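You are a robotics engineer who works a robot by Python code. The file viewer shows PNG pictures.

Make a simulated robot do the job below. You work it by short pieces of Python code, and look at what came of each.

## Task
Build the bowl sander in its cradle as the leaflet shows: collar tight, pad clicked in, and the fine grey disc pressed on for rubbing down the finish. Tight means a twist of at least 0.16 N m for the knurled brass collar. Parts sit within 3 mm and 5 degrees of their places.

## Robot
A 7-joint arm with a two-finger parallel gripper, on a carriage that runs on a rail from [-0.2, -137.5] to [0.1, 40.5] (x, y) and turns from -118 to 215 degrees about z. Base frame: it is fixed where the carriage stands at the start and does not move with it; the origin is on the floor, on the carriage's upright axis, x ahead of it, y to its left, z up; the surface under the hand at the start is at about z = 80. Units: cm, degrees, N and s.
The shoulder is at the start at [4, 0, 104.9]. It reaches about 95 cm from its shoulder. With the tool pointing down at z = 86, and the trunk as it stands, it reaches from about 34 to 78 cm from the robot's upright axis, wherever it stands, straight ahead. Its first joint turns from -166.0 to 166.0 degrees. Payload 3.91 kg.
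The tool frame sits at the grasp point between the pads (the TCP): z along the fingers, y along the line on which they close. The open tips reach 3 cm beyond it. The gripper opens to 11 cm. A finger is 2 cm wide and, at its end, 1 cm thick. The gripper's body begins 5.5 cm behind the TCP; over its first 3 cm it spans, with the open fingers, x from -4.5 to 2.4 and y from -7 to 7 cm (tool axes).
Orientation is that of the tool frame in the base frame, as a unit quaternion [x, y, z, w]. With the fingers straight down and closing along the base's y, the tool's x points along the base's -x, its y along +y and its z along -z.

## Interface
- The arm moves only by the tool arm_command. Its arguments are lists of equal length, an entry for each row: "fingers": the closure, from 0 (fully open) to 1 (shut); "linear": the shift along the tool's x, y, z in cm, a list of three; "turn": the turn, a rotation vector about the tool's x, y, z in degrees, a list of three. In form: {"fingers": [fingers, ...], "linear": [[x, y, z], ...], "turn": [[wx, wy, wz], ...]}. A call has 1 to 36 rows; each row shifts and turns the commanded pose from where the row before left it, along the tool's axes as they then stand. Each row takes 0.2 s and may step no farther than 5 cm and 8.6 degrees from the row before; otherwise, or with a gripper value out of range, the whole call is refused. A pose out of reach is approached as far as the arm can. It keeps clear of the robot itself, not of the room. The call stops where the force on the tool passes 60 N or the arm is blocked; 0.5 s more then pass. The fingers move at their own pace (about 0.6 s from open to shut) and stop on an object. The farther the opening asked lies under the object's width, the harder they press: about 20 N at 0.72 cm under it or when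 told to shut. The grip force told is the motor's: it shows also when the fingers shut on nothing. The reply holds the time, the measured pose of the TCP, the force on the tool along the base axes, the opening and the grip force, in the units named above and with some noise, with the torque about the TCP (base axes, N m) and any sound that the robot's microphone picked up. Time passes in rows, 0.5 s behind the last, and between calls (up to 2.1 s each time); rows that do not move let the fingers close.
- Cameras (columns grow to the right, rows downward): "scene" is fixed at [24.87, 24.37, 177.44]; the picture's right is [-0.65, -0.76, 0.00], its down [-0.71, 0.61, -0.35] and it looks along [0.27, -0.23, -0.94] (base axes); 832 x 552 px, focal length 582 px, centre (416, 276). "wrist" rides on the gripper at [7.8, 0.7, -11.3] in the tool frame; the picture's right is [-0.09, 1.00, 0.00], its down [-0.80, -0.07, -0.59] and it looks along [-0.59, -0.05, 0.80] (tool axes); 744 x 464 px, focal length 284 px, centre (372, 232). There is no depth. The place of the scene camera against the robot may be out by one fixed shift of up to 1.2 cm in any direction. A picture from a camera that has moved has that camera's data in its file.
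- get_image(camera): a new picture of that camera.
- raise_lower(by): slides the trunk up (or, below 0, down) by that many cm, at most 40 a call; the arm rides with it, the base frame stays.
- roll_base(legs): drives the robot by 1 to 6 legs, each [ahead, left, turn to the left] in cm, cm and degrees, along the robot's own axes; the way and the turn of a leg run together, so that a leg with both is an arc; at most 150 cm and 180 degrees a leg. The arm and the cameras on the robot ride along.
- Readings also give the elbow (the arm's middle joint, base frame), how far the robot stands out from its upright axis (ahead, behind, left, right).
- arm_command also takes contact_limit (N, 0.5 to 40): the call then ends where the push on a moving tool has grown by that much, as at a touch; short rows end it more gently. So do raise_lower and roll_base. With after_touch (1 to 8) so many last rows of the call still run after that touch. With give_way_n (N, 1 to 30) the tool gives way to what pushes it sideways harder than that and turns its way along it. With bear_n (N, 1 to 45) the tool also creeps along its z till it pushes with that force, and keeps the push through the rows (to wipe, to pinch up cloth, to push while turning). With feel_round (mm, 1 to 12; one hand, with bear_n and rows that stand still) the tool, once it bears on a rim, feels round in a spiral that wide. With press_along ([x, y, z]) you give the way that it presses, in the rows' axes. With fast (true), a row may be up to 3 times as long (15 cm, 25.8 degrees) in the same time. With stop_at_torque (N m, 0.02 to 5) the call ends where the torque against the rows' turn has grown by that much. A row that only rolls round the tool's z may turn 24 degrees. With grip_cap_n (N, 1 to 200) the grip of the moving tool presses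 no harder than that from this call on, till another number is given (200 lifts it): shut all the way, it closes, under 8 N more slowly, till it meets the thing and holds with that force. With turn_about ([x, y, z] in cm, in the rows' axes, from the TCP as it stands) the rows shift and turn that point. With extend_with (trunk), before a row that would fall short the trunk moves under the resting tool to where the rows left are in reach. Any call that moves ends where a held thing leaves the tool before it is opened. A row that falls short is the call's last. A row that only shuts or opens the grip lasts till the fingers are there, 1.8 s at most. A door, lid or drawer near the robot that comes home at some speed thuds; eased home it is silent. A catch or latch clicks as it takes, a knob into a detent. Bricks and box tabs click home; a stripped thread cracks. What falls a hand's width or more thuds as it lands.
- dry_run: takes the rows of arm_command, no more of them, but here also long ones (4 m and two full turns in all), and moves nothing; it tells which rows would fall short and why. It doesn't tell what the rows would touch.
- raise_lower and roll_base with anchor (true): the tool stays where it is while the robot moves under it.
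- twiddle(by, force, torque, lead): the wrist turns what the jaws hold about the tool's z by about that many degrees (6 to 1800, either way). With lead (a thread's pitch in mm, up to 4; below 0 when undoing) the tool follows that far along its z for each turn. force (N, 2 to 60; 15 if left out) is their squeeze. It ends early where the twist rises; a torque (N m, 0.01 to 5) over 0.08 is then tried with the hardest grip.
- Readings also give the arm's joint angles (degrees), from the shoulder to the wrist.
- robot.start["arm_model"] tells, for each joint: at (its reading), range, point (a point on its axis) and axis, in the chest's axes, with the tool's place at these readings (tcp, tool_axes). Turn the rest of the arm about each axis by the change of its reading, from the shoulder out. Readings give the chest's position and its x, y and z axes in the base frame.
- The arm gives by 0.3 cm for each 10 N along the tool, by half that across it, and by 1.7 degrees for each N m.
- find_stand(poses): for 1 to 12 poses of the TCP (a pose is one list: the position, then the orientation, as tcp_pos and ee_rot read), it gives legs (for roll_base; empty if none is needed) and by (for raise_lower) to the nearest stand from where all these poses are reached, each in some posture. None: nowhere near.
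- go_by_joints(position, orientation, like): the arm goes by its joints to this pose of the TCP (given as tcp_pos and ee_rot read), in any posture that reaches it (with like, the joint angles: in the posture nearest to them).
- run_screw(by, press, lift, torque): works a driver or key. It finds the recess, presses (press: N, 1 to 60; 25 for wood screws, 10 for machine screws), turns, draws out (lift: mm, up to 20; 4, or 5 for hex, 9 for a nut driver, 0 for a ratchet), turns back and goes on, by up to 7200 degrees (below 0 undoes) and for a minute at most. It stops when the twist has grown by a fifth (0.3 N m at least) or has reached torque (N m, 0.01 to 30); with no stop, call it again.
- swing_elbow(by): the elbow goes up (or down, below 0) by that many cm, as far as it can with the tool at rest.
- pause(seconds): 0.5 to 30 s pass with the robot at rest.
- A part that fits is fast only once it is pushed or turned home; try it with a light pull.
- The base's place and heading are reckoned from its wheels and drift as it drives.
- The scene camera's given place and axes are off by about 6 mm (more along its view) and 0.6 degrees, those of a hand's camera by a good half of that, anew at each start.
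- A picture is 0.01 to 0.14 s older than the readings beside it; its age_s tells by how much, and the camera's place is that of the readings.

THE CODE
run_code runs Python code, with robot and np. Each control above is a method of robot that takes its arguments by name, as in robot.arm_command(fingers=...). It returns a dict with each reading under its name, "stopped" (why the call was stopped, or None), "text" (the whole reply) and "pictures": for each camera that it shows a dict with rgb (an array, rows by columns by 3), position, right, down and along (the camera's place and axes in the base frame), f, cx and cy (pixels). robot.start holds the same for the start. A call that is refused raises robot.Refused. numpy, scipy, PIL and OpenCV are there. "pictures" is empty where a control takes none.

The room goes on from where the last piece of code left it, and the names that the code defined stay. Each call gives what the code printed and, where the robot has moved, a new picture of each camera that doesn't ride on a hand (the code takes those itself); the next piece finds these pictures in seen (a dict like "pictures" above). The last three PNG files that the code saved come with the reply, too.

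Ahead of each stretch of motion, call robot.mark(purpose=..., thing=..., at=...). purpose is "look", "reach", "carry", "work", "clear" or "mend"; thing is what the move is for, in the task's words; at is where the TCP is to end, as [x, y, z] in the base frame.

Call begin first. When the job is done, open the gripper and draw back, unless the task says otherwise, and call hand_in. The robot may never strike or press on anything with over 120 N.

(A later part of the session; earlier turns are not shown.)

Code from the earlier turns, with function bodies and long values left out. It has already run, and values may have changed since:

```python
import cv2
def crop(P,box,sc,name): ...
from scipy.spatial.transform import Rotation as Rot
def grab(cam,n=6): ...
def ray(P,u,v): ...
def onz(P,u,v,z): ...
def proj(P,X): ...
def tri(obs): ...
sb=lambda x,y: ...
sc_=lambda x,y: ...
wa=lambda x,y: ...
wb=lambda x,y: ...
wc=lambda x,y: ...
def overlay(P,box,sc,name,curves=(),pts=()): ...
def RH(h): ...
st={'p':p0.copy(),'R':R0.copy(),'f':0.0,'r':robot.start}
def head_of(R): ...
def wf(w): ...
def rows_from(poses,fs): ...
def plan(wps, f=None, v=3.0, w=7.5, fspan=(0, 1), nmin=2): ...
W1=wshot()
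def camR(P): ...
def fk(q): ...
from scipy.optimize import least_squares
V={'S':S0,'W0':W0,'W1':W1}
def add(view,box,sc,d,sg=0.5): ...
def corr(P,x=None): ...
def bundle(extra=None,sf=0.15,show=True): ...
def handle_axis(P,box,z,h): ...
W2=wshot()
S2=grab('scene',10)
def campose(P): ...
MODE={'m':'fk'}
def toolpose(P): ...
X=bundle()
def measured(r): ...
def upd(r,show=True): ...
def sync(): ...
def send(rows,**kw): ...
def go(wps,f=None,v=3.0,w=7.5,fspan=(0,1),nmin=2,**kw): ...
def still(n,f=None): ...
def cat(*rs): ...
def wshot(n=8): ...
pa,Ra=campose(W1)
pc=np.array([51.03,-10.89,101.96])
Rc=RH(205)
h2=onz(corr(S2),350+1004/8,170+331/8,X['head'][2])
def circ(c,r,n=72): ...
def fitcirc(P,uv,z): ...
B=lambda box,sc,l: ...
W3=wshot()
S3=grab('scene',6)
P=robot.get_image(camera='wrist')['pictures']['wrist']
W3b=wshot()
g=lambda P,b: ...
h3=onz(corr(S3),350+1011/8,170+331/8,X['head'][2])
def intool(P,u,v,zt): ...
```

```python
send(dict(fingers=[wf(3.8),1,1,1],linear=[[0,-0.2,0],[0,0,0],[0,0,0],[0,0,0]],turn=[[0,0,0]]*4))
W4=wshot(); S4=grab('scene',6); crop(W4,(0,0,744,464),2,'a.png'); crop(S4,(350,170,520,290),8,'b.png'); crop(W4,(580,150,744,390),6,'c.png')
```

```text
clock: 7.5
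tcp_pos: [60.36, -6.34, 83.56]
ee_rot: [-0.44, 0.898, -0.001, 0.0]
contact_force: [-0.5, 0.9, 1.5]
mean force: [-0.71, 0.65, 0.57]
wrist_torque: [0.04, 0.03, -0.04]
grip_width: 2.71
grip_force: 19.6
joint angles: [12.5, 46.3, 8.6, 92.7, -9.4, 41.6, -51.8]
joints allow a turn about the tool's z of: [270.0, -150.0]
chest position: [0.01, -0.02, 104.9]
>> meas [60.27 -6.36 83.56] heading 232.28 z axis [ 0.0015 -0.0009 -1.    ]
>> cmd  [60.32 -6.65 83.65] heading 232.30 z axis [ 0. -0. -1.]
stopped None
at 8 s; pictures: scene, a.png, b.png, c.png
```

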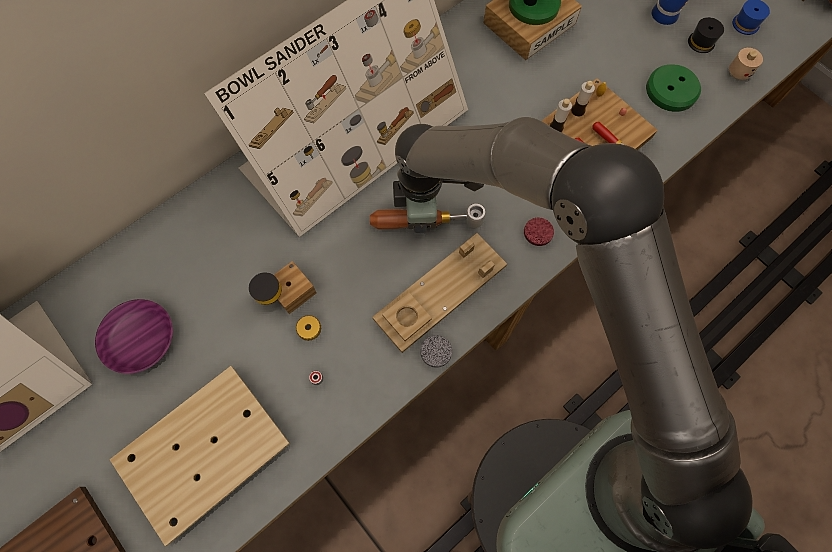

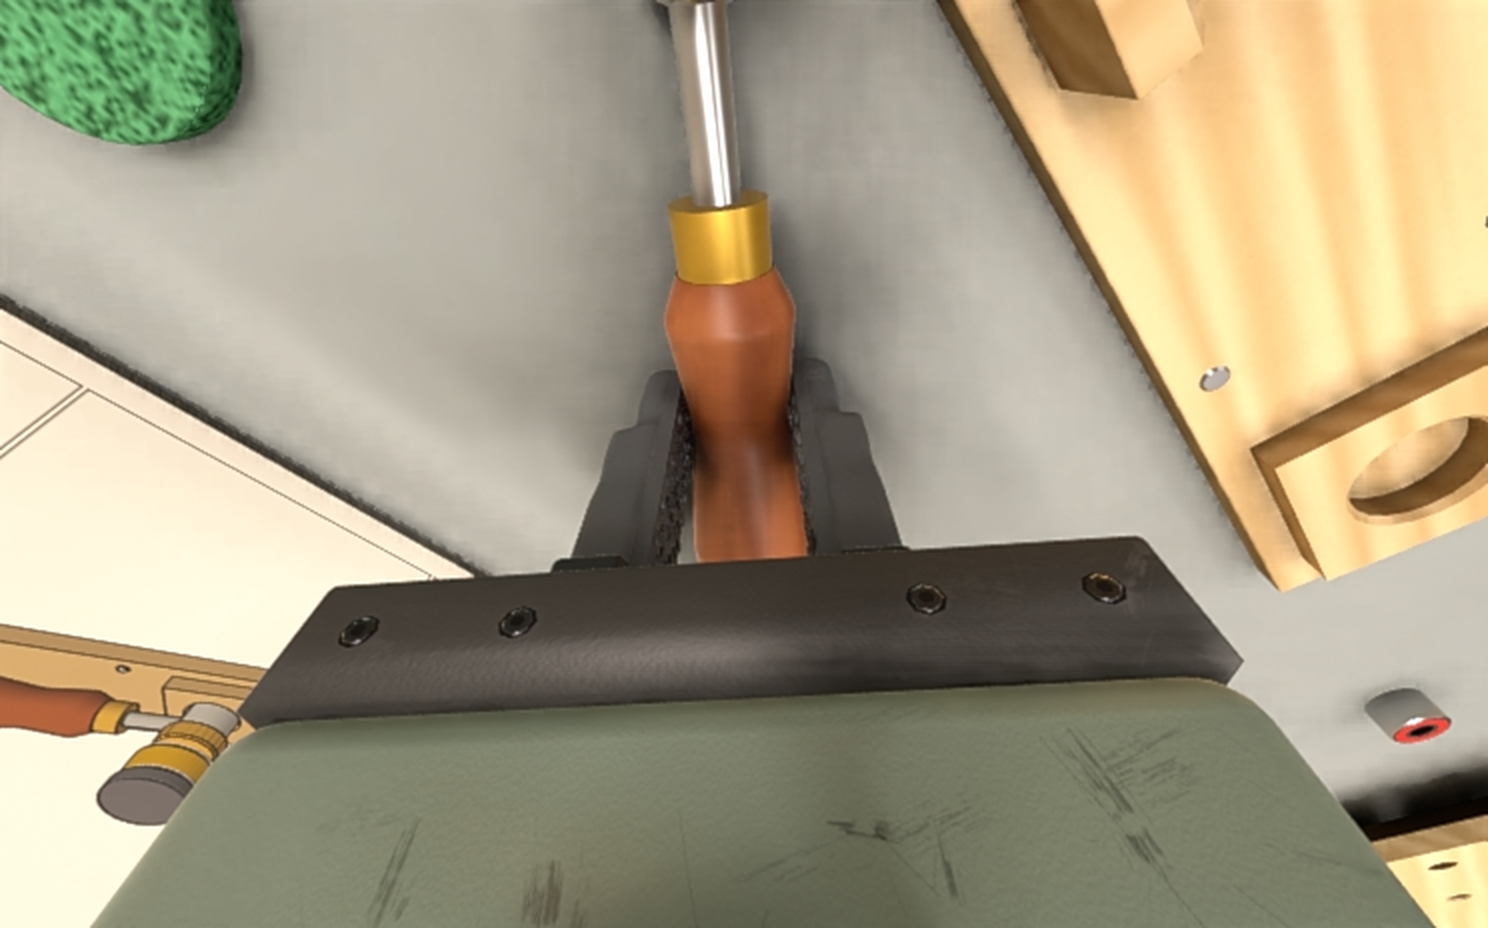

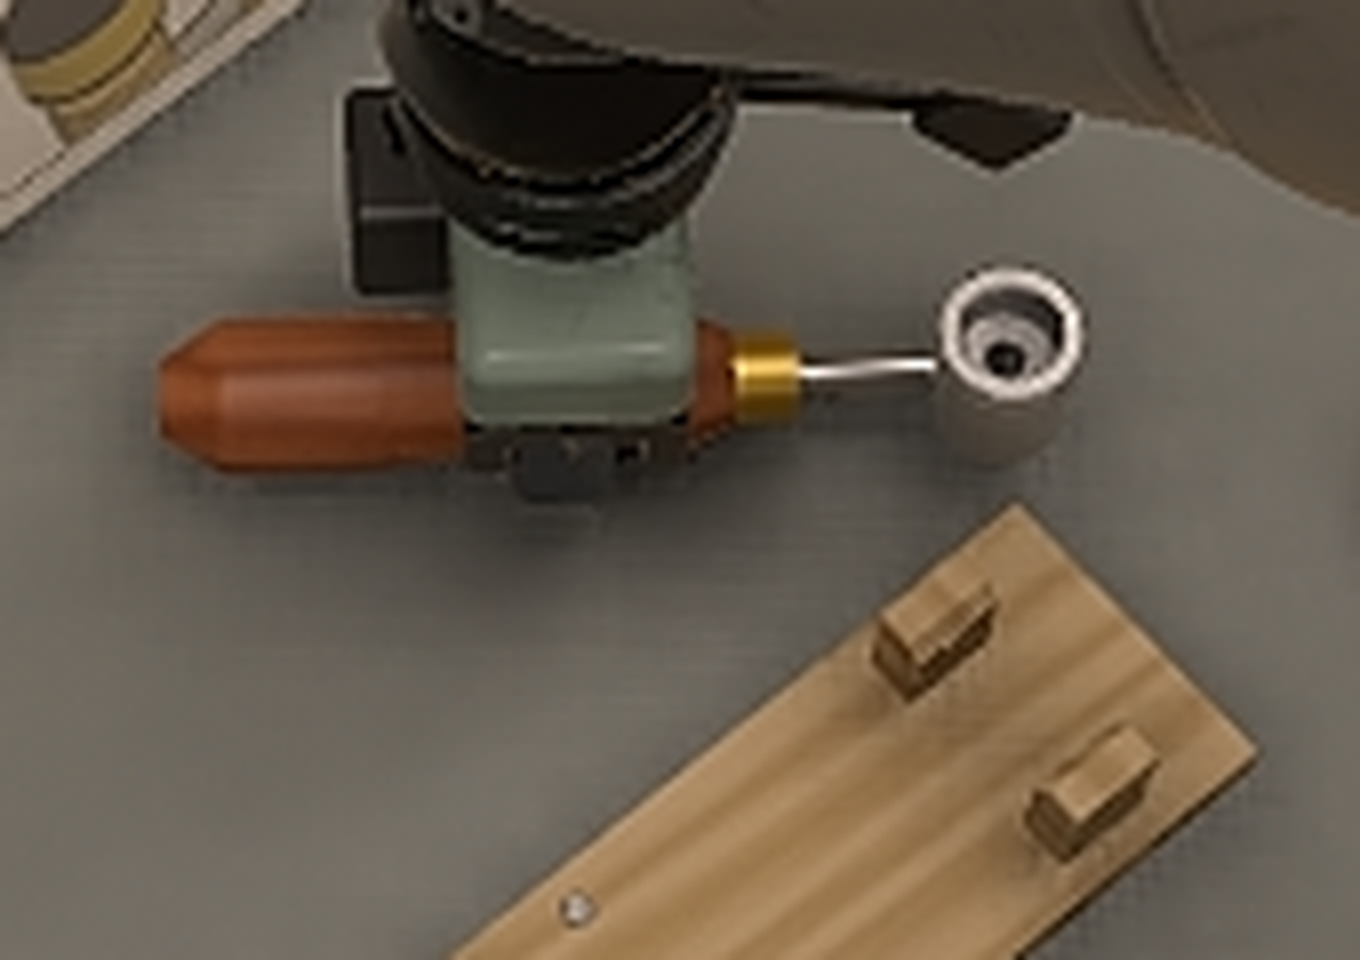

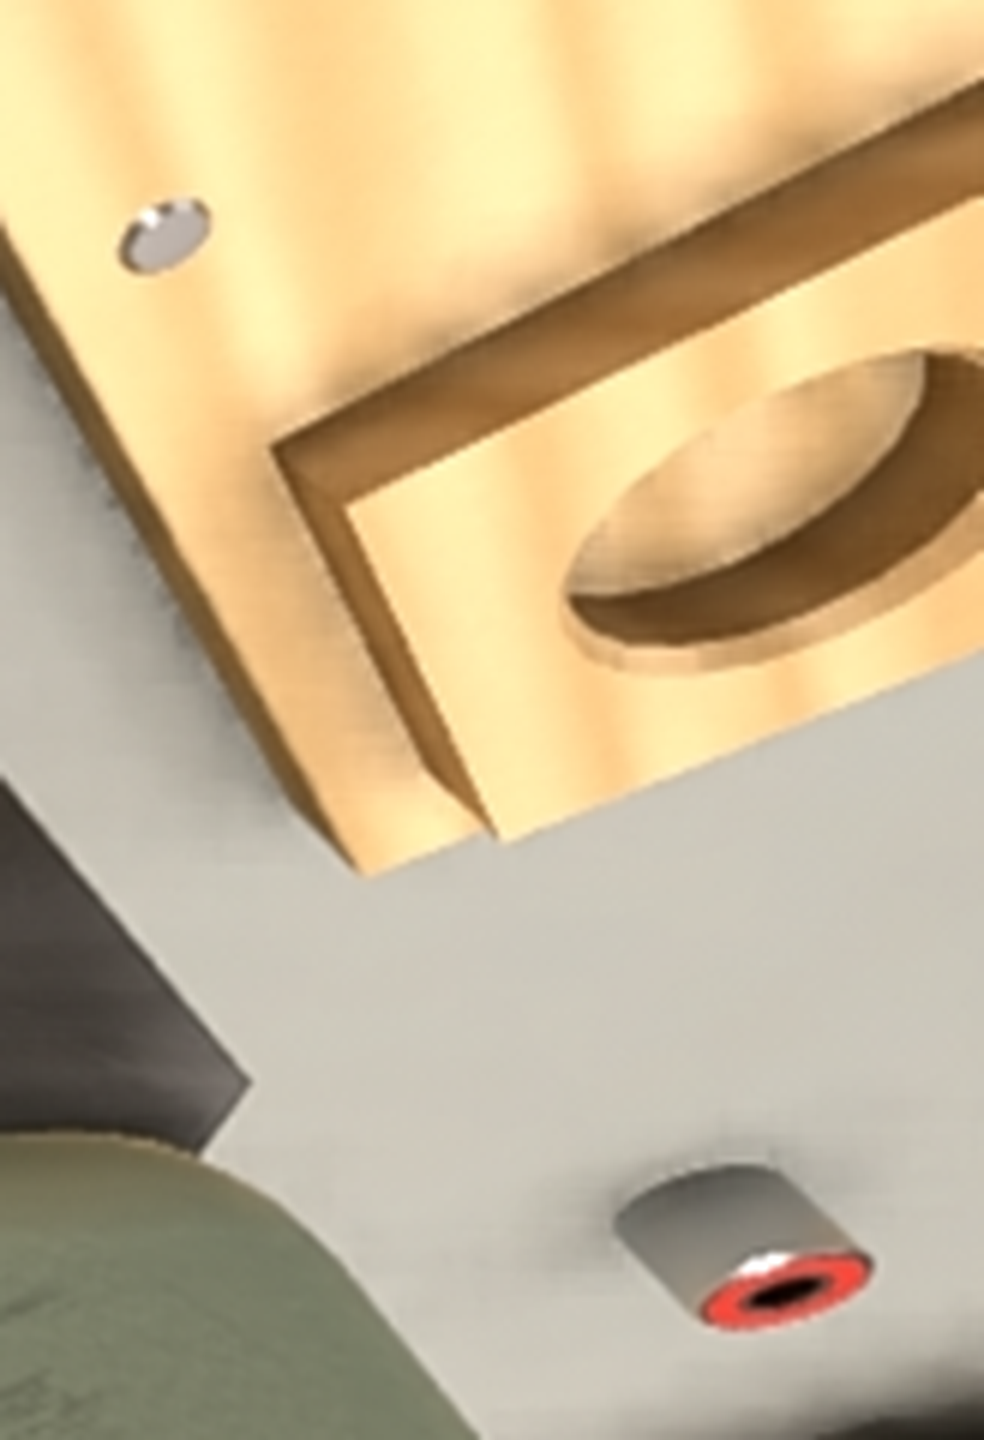

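```python
V['W4']=W4
add('W4',(580,150),6,dict(scrF=(166,238),cFp=(367,880),bFm=(346,508),bear=(786,1292),bFp=(502,844)),0.5)
print(campose(W4)[0],head_of(campose(W4)[1]),np.array2string(campose(W4)[1][:,2],precision=4))
for m in('cam','fk'):
    MODE['m']=m; X=bundle(show=['head','rec','scrF','bFm','bFp','bNm','bear','cFm','cFp','cNm','cNp'])
    h4=onz(corr(S4),350+1011/8,170+333/8,X['head'][2]); p,R=toolpose(W4); print(m,h4,R.T@(h4-p))
    zt=p[2]-(X['head'][2]-1.7)
    for a,b in[((672,10),(728,8)),((670,210),(768,202)),((665,320),(795,312)),((694,545),(808,540))]:
        A=intool(W4,a[0]/2,a[1]/2,zt);Bb=intool(W4,b[0]/2,b[1]/2,zt);print((A+Bb)/2,np.linalg.norm(A-Bb))
crop(W4,(310,0,390,40),14,'a.png')
```

```text
[60.1  -6.41 83.8 ] 232.25256578724336 [ 0.0013 -0.0009 -1.    ]
cal [-0.12  0.09  0.58 -0.3   0.1   0.2   0.5   0.09 -1.12  0.08  0.03 -0.21  0.03  0.02  0.91  3.  ]
sd  [0.05 0.03 0.06 0.08 0.08 0.09 0.58 0.54 0.41 0.3  0.36 0.16 0.15 0.15 0.03 0.01]
cost 38.050639102688834 174
bFm [50.57  4.36 82.34] [0.04 0.08 0.09] [('S', [-0.3, 0.3]), ('W0', [0.1, 0.4]), ('W1', [0.8, 0.8]), ('W2', [0.6, -1.2]), ('W4', [-0.9, 0.1])]
bFp [50.58 10.35 82.38] [0.05 0.09 0.09] [('W2', [0.8, -0.1]), ('S', [-0.5, -0.3]), ('W4', [-0.4, -0.0])]
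bNm [44.66  4.44 82.31] [0.06 0.05 0.09] [('S', [-0.5, -0.1]), ('W0', [0.3, -0.1]), ('W1', [1.2, 0.8]), ('W2', [-0.2, -0.4])]
bear [49.59 25.22 81.72] [0.06 0.09 0.08] [('S', [0.3, 0.1]), ('W0', [-0.7, -0.0]), ('W1', [0.4, 0.2]), ('W2', [0.8, 0.2]), ('W4', [-0.6, -0.1])]
cFm [ 51.43 -12.5   81.38] [0.07 0.07 0.08] [('S', [0.2, -0.6]), ('W0', [-0.2, -0.2]), ('W1', [0.4, 0.1])]
cFp [51.54 11.8  81.39] [0.04 0.07 0.08] [('S', [-0.2, -0.2]), ('W0', [-0.4, -0.4]), ('W1', [0.8, -0.0]), ('W2', [0.4, -0.0]), ('W4', [-0.7, -0.0])]
cNm [ 43.61 -12.49  81.38] [0.06 0.06 0.08] [('S', [0.2, -0.2]), ('W0', [0.5, -0.1]), ('W1', [-0.2, 0.0])]
cNp [43.73 11.83 81.38] [0.05 0.07 0.08] [('S', [-0.6, -0.5]), ('W0', [0.1, -0.0]), ('W1', [0.7, 0.7]), ('W2', [-0.1, -0.5])]
head [57.04 -9.87 83.64] [0.08 0.04 0.14] [('S', [0.1, 0.1]), ('W0', [-0.1, -0.1]), ('W1', [0.0, 0.2])]
rec [47.55  7.36 82.29] [0.06 0.09 0.16] [('S', [0.0, 0.0]), ('W0', [-0.3, -0.0]), ('W1', [0.2, 0.1])]
scrF [50.55  1.37 81.39] [0.03 0.05 0.07] [('S', [-0.1, 0.1]), ('W0', [0.0, -0.0]), ('W1', [0.6, 0.1]), ('W2', [0.1, -1.5]), ('W4', [-0.3, 0.2])]
cam [ 53.89 -14.3   83.64] [10.04  0.08  0.16]
[8.33 0.09 1.86] 0.9676504826221282
[5.16 0.04 1.86] 2.024314449331731
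[2.8  0.01 1.86] 3.001538383024024
[-4.44 -0.11  1.86] 3.4886336333969306
cal [-0.08  0.13  0.61  0.03 -0.12 -0.05  0.24  0.17 -1.05  0.02 -0.04  0.12  0.    0.02  0.91  3.  ]
sd  [0.04 0.03 0.06 0.06 0.07 0.07 0.55 0.52 0.37 0.29 0.33 0.14 0.14 0.15 0.02 0.01]
cost 12.99990472778843 174
bFm [50.65  4.39 82.04] [0.03 0.05 0.07] [('S', [-0.2, 0.3]), ('W0', [-0.0, 0.5]), ('W1', [0.3, 0.2]), ('W2', [0.0, -0.2]), ('W4', [-0.1, 0.0])]
bFp [50.63 10.36 82.06] [0.04 0.09 0.08] [('W2', [0.0, 0.2]), ('S', [-0.2, -0.5]), ('W4', [0.1, -0.2])]
bNm [44.7   4.4  82.02] [0.05 0.04 0.07] [('S', [-0.1, -0.2]), ('W0', [0.0, -0.0]), ('W1', [0.5, 0.2]), ('W2', [-0.1, -0.1])]
bear [49.57 25.35 81.36] [0.04 0.06 0.06] [('S', [0.2, 0.1]), ('W0', [-0.2, 0.1]), ('W1', [0.2, -0.2]), ('W2', [0.1, 0.2]), ('W4', [-0.1, 0.0])]
cFm [ 51.64 -12.52  81.07] [0.06 0.06 0.07] [('S', [0.1, -0.5]), ('W0', [-0.2, -0.2]), ('W1', [0.3, 0.1])]
cFp [51.58 11.84 81.07] [0.04 0.06 0.07] [('S', [-0.0, -0.3]), ('W0', [-0.3, -0.3]), ('W1', [0.3, -0.6]), ('W2', [-0.0, 0.3]), ('W4', [-0.1, -0.1])]
cNm [ 43.75 -12.54  81.07] [0.05 0.06 0.07] [('S', [0.2, 0.0]), ('W0', [0.7, -0.0]), ('W1', [-0.3, 0.0])]
cNp [43.73 11.82 81.06] [0.04 0.05 0.07] [('S', [-0.3, -0.6]), ('W0', [0.2, 0.1]), ('W1', [0.3, 0.1]), ('W2', [-0.0, -0.2])]
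head [57.25 -9.84 83.4 ] [0.07 0.04 0.13] [('S', [0.0, 0.1]), ('W0', [0.0, 0.0]), ('W1', [-0.0, 0.0])]
rec [47.61  7.41 82.01] [0.06 0.09 0.15] [('S', [-0.0, 0.1]), ('W0', [0.0, 0.2]), ('W1', [0.0, -0.1])]
scrF [50.67  1.38 81.08] [0.03 0.03 0.06] [('S', [-0.0, 0.0]), ('W0', [-0.0, 0.1]), ('W1', [0.1, -0.3]), ('W2', [-0.6, -0.0]), ('W4', [0.2, 0.1])]
fk [ 54.1  -14.31  83.4 ] [10.06  0.02  0.16]
[8.33 0.05 1.86] 0.9662441842551804
[5.16 0.02 1.86] 2.0234079101837925
[2.8  0.   1.86] 3.0023321561739844
[-4.46 -0.09  1.86] 3.4974057261897147
at 8 s; pictures: a.png
```

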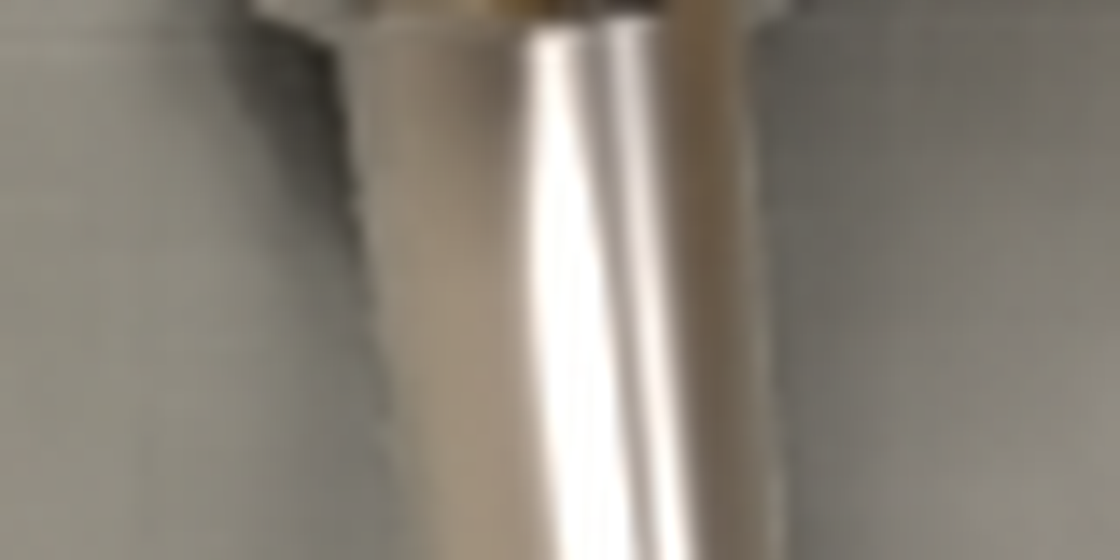

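```python
robot.mark(purpose='carry',thing='sander handle into its cradle',at=[47.7,-2.66,84.55])
wp=[(60.2,-6.6,88,231),(54,-4.7,90.5,162),(47.9,-2.85,89,93),(47.73,-2.8,87.3,90.6)]
rows=plan(wp,v=2.5,w=8.2); print(len(rows['fingers']),robot.dry_run(**rows)['text'])
send(rows)
W5=wshot(); S5=grab('scene',6); crop(W5,(0,0,744,464),2,'a.png'); crop(S5,(350,220,520,370),8,'b.png')
```

```text
21 every row is in reach
clock: 12.1
tcp_pos: [47.8, -2.62, 87.39]
ee_rot: [0.704, 0.71, 0.0, 0.001]
contact_force: [-0.9, -0.9, -2.3]
wrist_torque: [0.02, -0.03, -0.01]
grip_width: 2.71
grip_force: 20.1
joint angles: [-16.1, 30.7, -23.2, 119.5, 21.0, 33.6, 67.7]
joints allow a turn about the tool's z of: [140.0, -310.0]
chest position: [-0.0, -0.01, 104.9]
>> meas [47.72 -2.62 87.34] heading 90.45 z axis [ 0.001  -0.0026 -1.    ]
>> cmd  [47.73 -2.8  87.3 ] heading 90.60 z axis [ 0. -0. -1.]
stopped None
at 12 s; pictures: scene, a.png, b.png
```

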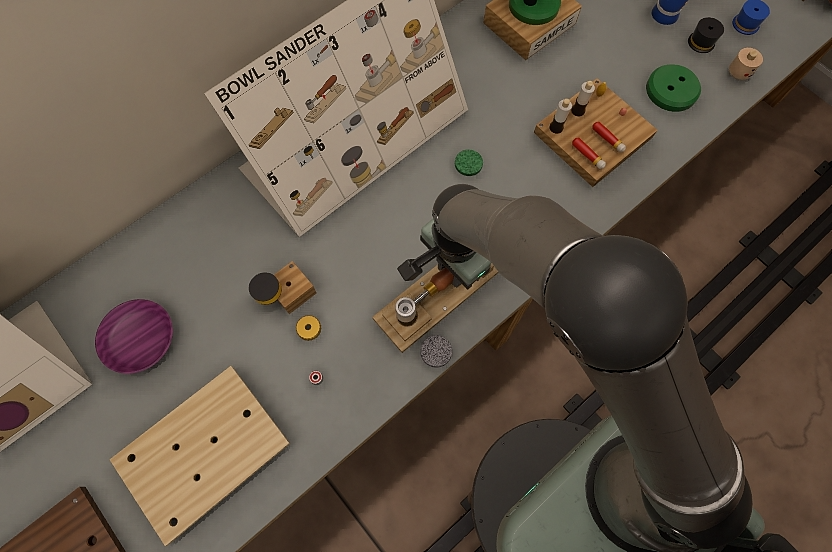

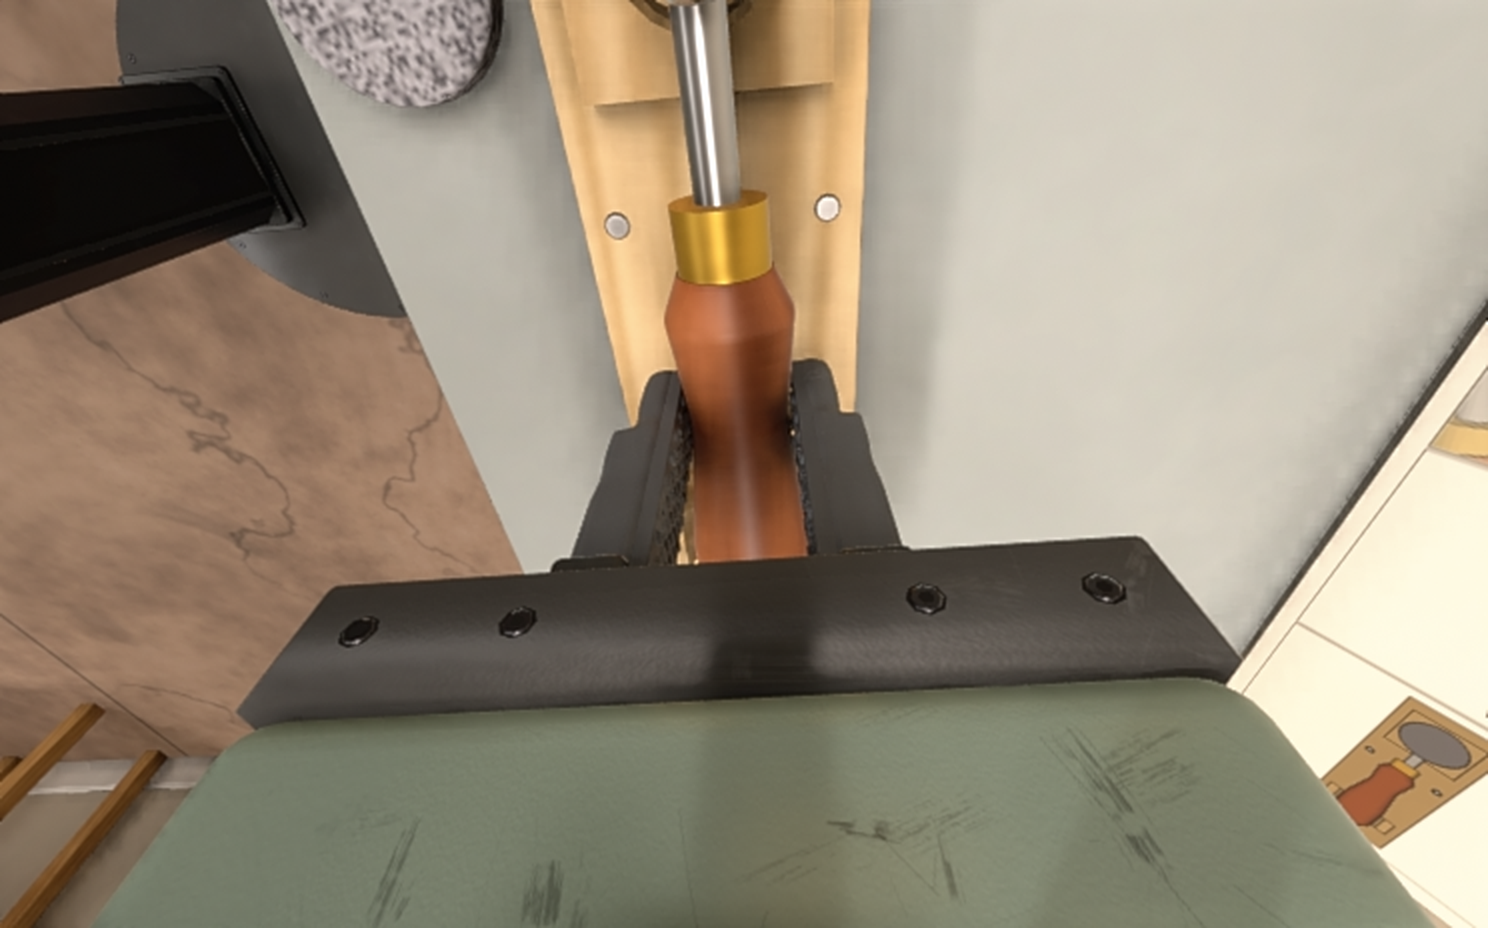

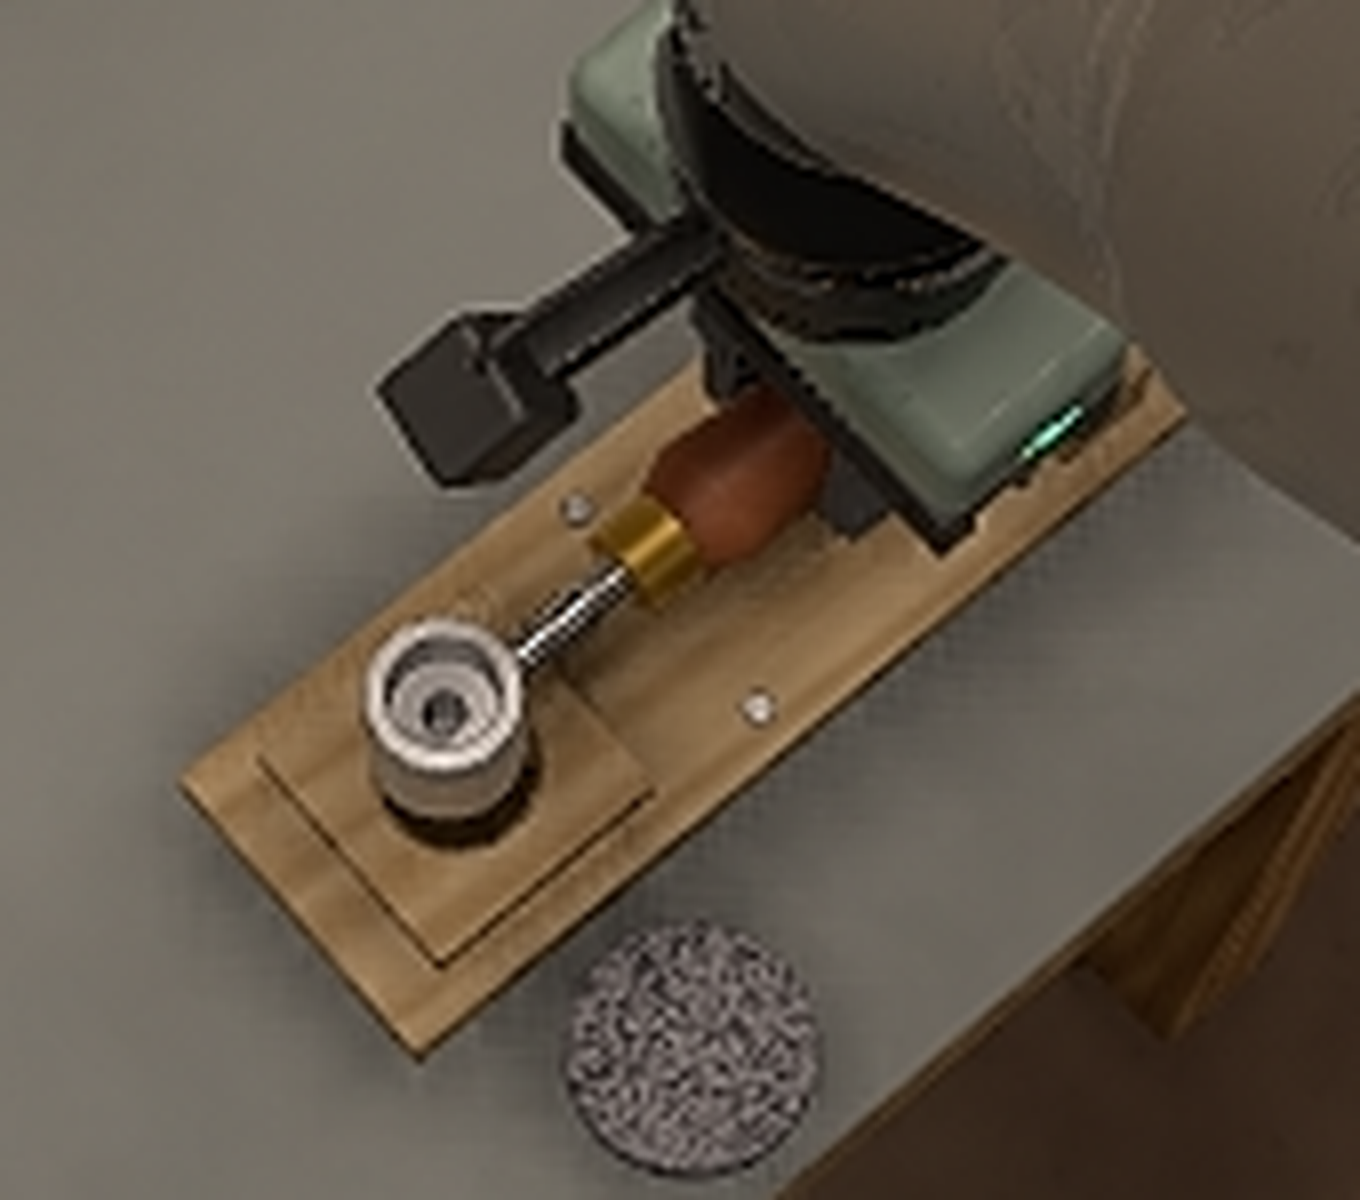

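```python
V['W5']=W5
add('W5',(0,0),2,dict(scrN=(617,226),scrF=(827.5,207.5)))
X=bundle(show=['rec','scrF','scrN','bFm','bFp','bNm','bear','collar','pad','grey'])
p,R=toolpose(W5)
a=intool(W5,617/2,226/2,p[2]-81.12);b=intool(W5,827.5/2,207.5/2,p[2]-81.12);print(a,b,(a+b)/2,np.linalg.norm(a-b))
for A,Bb in[((531,5),(871,5)),((629,420),(856,400))]:
    A=intool(W5,A[0]/2,A[1]/2,p[2]-81.07);Bb=intool(W5,Bb[0]/2,Bb[1]/2,p[2]-81.07);print((A+Bb)/2,np.linalg.norm(A-Bb))
h5=onz(corr(S5),350+444/8,220+694/8,p[2]-0.18);print(h5, X['rec'],(X['bFm']+X['bNp']+X['bFp']+X['bNm'])/4, p+R@[10.04,.06,3.5])
```

```text
cal [-0.02  0.24  0.46  0.13 -0.03  0.    0.23  0.19 -0.95  0.01  0.01  0.1   0.01  0.02  0.92  3.  ]
sd  [0.02 0.02 0.05 0.06 0.06 0.07 0.54 0.51 0.36 0.29 0.33 0.14 0.14 0.15 0.02 0.01]
cost 18.454572227364032 178
bFm [50.55  4.38 82.15] [0.03 0.05 0.07] [('S', [-0.2, 0.3]), ('W0', [-0.1, 0.5]), ('W1', [0.3, 0.2]), ('W2', [0.0, -0.2]), ('W4', [-0.0, -0.0])]
bFp [50.53 10.36 82.16] [0.04 0.09 0.08] [('W2', [-0.0, 0.2]), ('S', [-0.3, -0.5]), ('W4', [0.1, -0.3])]
bNm [44.59  4.39 82.14] [0.04 0.04 0.07] [('S', [-0.2, -0.2]), ('W0', [-0.1, -0.1]), ('W1', [0.5, 0.1]), ('W2', [-0.1, -0.1])]
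bear [49.49 25.35 81.43] [0.04 0.06 0.06] [('S', [0.2, 0.1]), ('W0', [-0.2, 0.1]), ('W1', [0.2, -0.2]), ('W2', [0.0, 0.2]), ('W4', [-0.1, 0.0])]
collar [57.19 21.17 81.27] [0.05 0.07 0.1 ] [('S', [0.0, 0.0]), ('W0', [-0.1, -0.1]), ('W1', [0.0, 0.1])]
grey [39.97  7.28 80.83] [0.04 0.09 0.16] [('S', [0.2, 0.3]), ('W0', [-0.6, 0.2]), ('W1', [0.5, 0.2])]
pad [65.42 22.75 86.87] [0.11 0.11 0.14] [('S', [0.1, 0.2]), ('W0', [-0.1, 0.2])]
rec [47.5   7.4  82.13] [0.05 0.08 0.14] [('S', [-0.0, 0.0]), ('W0', [-0.0, 0.2]), ('W1', [0.0, -0.1])]
scrF [50.55  1.39 81.19] [0.02 0.01 0.05] [('S', [-0.1, 0.1]), ('W0', [-0.1, -0.0]), ('W1', [0.1, -0.4]), ('W2', [-0.5, 0.0]), ('W4', [0.3, -0.0]), ('W5', [0.2, 0.0])]
scrN [44.6   1.38 81.2 ] [0.02 0.02 0.07] [('S', [0.1, 0.0]), ('W0', [0.2, 0.3]), ('W1', [-0.0, -0.3]), ('W5', [0.1, -0.0])]
[ 4.02 -3.12  6.22] [3.99 2.85 6.22] [ 4.01 -0.13  6.22] 5.9747260868679675
[ 8.68 -0.09  6.27] 7.963195600906074
[-2.39 -0.16  6.27] 7.985924262790643
[47.7   7.44 87.16] [47.5   7.4  82.13] [47.57  7.37 82.14] [47.71  7.41 83.81]
at 12 s; pictures: none, as the robot has not moved
```

```python
for a,b in[((672,10),(728,8)),((670,210),(768,202)),((694,545),(808,540))]:
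    A=intool(W5,a[0]/2,a[1]/2,1.75);Bb=intool(W5,b[0]/2,b[1]/2,1.75);print((A+Bb)/2,np.linalg.norm(A-Bb))
go([(47.55,-2.83,86.3,90.6),(47.55,-2.83,84.3,90.6)],v=0.3,contact_limit=6)
W6=wshot(); S6=grab('scene',6); crop(W6,(0,0,744,464),2,'a.png'); crop(S6,(350,220,520,370),8,'b.png')
```

```text
[8.41 0.14 1.75] 0.9693675342375992
[5.23 0.11 1.75] 2.0291611849193134
[-4.41 -0.02  1.75] 3.503228140405614
clock: 15.0
tcp_pos: [47.49, -2.71, 84.78]
ee_rot: [0.704, 0.71, 0.0, 0.0]
contact_force: [-0.4, -0.6, -2.6]
wrist_torque: [0.05, 0.0, -0.08]
grip_width: 2.71
grip_force: 19.8
joint angles: [-14.1, 33.6, -21.1, 120.0, 23.1, 30.2, 65.7]
joints allow a turn about the tool's z of: [140.0, -310.0]
chest position: [0.02, -0.02, 104.89]
stopped in row 12: the force on the tool changed by as much as was asked; the commanded pose now lies on the row's line, as far along as the tool got
>> meas [47.5  -2.77 84.77] heading 90.38 z axis [ 0.0005 -0.0015 -1.    ]
>> cmd  [47.55 -2.83 84.3 ] heading 90.60 z axis [ 0. -0. -1.]
stopped stopped in row 12: the force on the tool changed by as much as was asked; the commanded pose now lies on the row's line, as far along as the tool got
at 15 s; pictures: scene, a.png, b.png
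```

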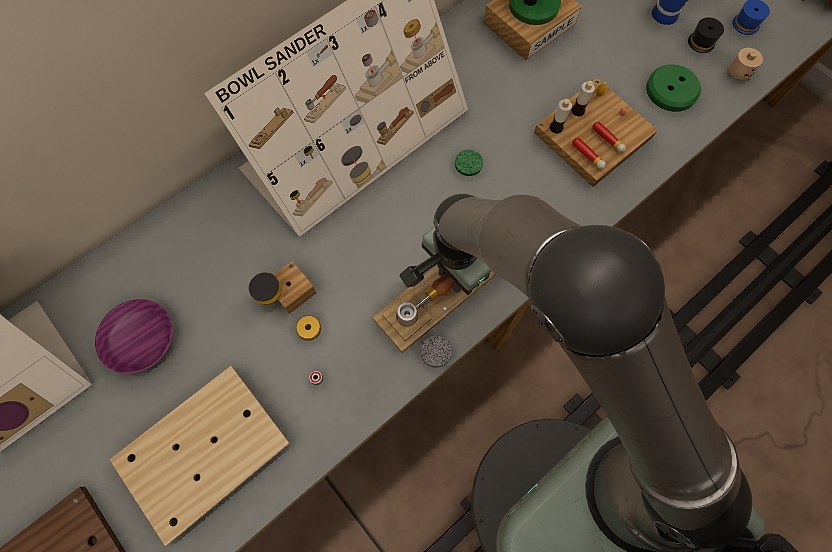

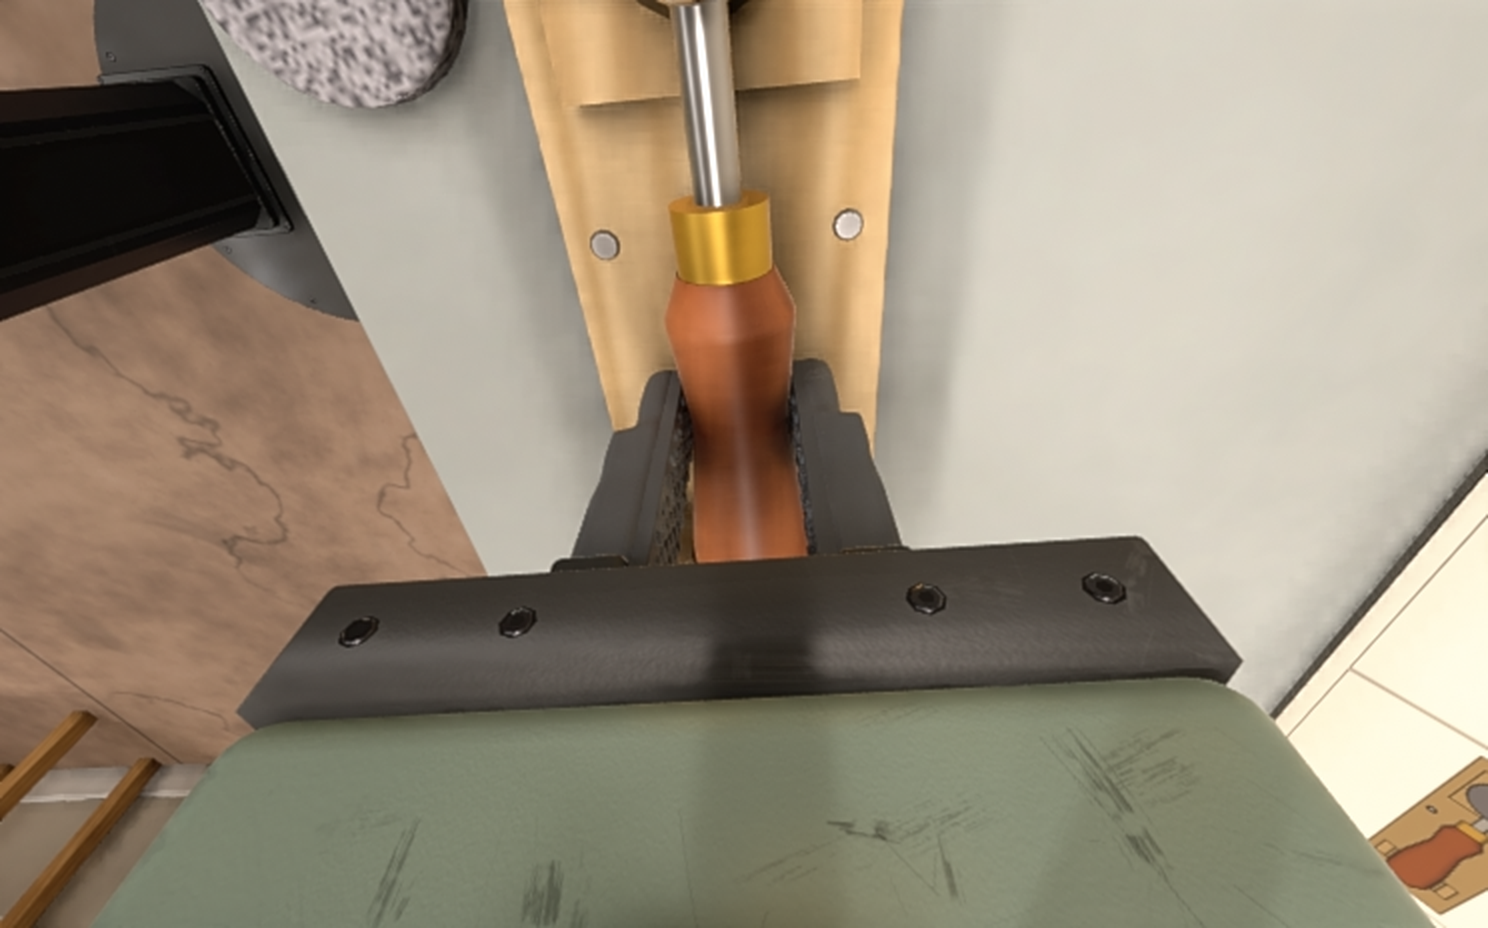

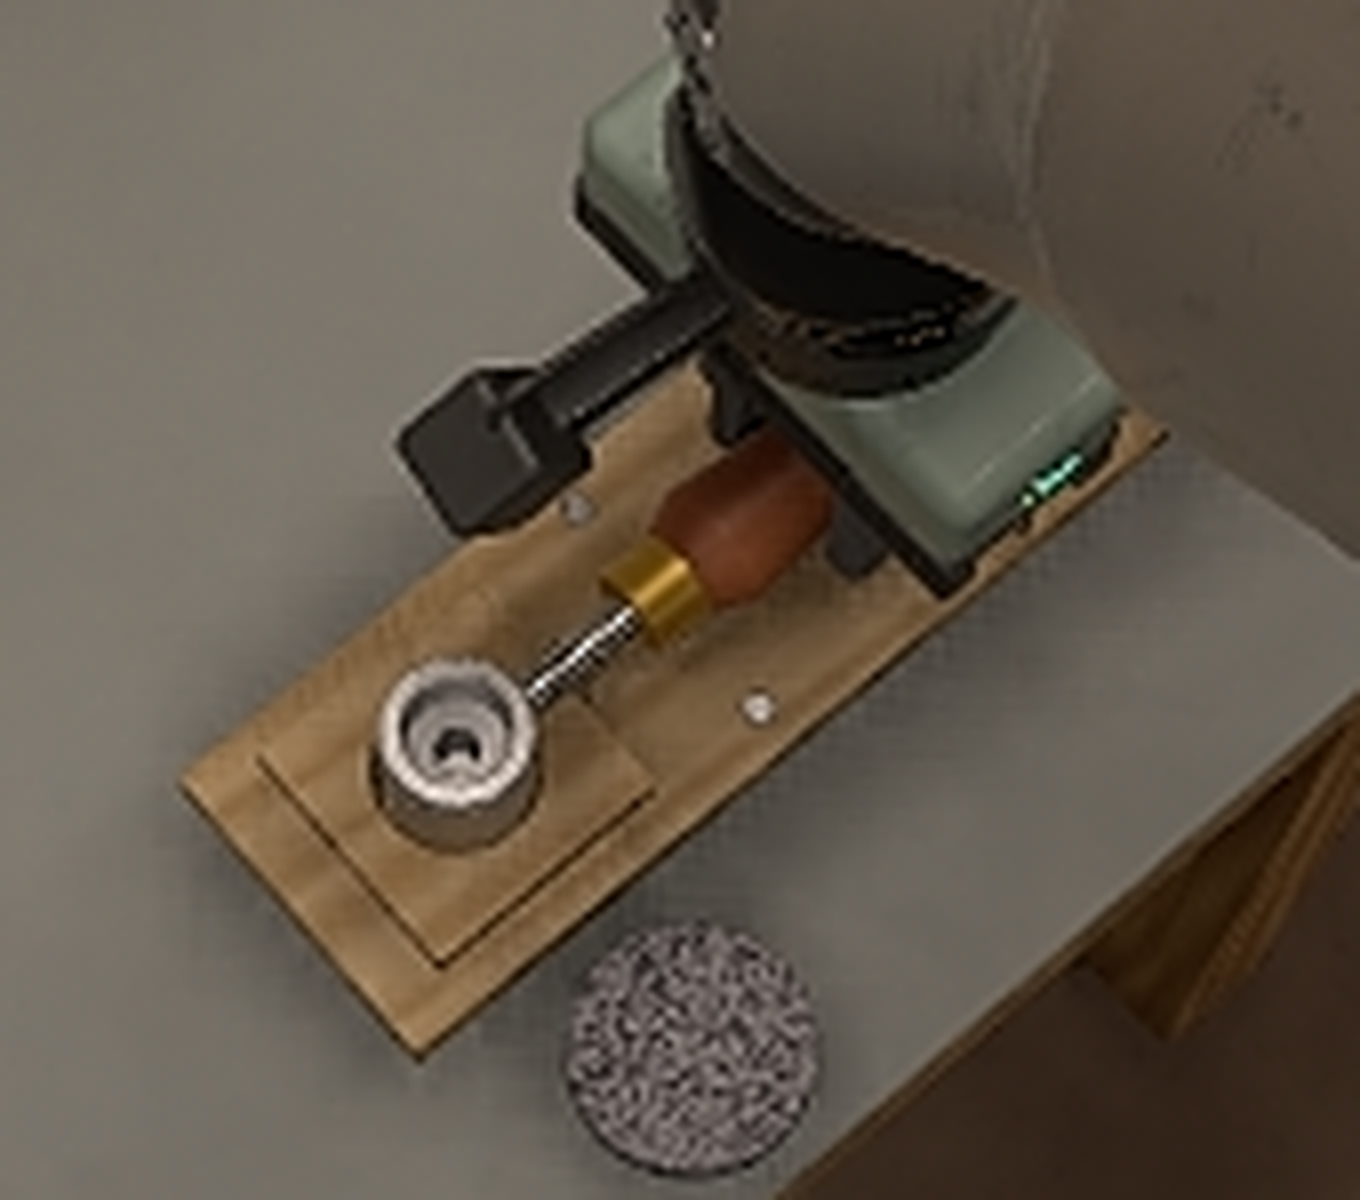

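```python
send(dict(fingers=[1,1,wf(3.2),wf(4.5),wf(4.8)],linear=[[0,0,0.12],[0,0,0.08],[0,0,0],[0,0,0],[0,0,0]],turn=[[0,0,0]]*5))
robot.mark(purpose='reach',thing='bearing',at=[49.5,25.35,83.8])
rows=plan([(47.5,-2.2,89.5,90.4),(48.3,10,92,90),(49.4,24.5,89.5,90),(49.5,25.3,87,90)],f=wf(4.5),v=3.0)
print(robot.dry_run(**rows)['text']); send(rows)
W7=wshot(); S7=grab('scene',6); crop(W7,(0,0,744,464),2,'a.png'); crop(S7,(350,220,520,370),8,'b.png')
```

```text
clock: 16.3
tcp_pos: [47.56, -2.7, 84.47]
ee_rot: [0.705, 0.71, 0.0, 0.0]
contact_force: [-0.6, 0.2, 0.1]
mean force: [0.07, -0.07, -0.16]
wrist_torque: [0.01, -0.03, 0.02]
grip_width: 4.81
grip_force: 0.1
joint angles: [-13.8, 34.1, -20.8, 119.8, 23.3, 29.9, 65.5]
joints allow a turn about the tool's z of: [140.0, -310.0]
chest position: [0.02, -0.02, 104.9]
>> meas [47.59 -2.79 84.44] heading 90.37 z axis [ 0.0003 -0.0015 -1.    ]
>> cmd  [47.5  -2.77 84.57] heading 90.38 z axis [ 0.0005 -0.0015 -1.    ]
stopped None
every row is in reach
clock: 19.3
tcp_pos: [49.35, 25.31, 86.9]
ee_rot: [0.705, 0.709, -0.002, 0.002]
contact_force: [-0.4, 0.5, 0.0]
wrist_torque: [-0.02, -0.03, -0.03]
grip_width: 4.51
grip_force: 0.0
joint angles: [-45.2, 39.3, -21.0, 103.0, 19.7, 41.5, 103.3]
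joints allow a turn about the tool's z of: [100.0, -340.0]
chest position: [0.03, -0.02, 104.9]
>> meas [49.3  25.31 86.91] heading 90.30 z axis [-0.0006 -0.0049 -1.    ]
>> cmd  [49.5 25.3 87. ] heading 90.00 z axis [-0.  0. -1.]
stopped None
at 19 s; pictures: scene, a.png, b.png
```

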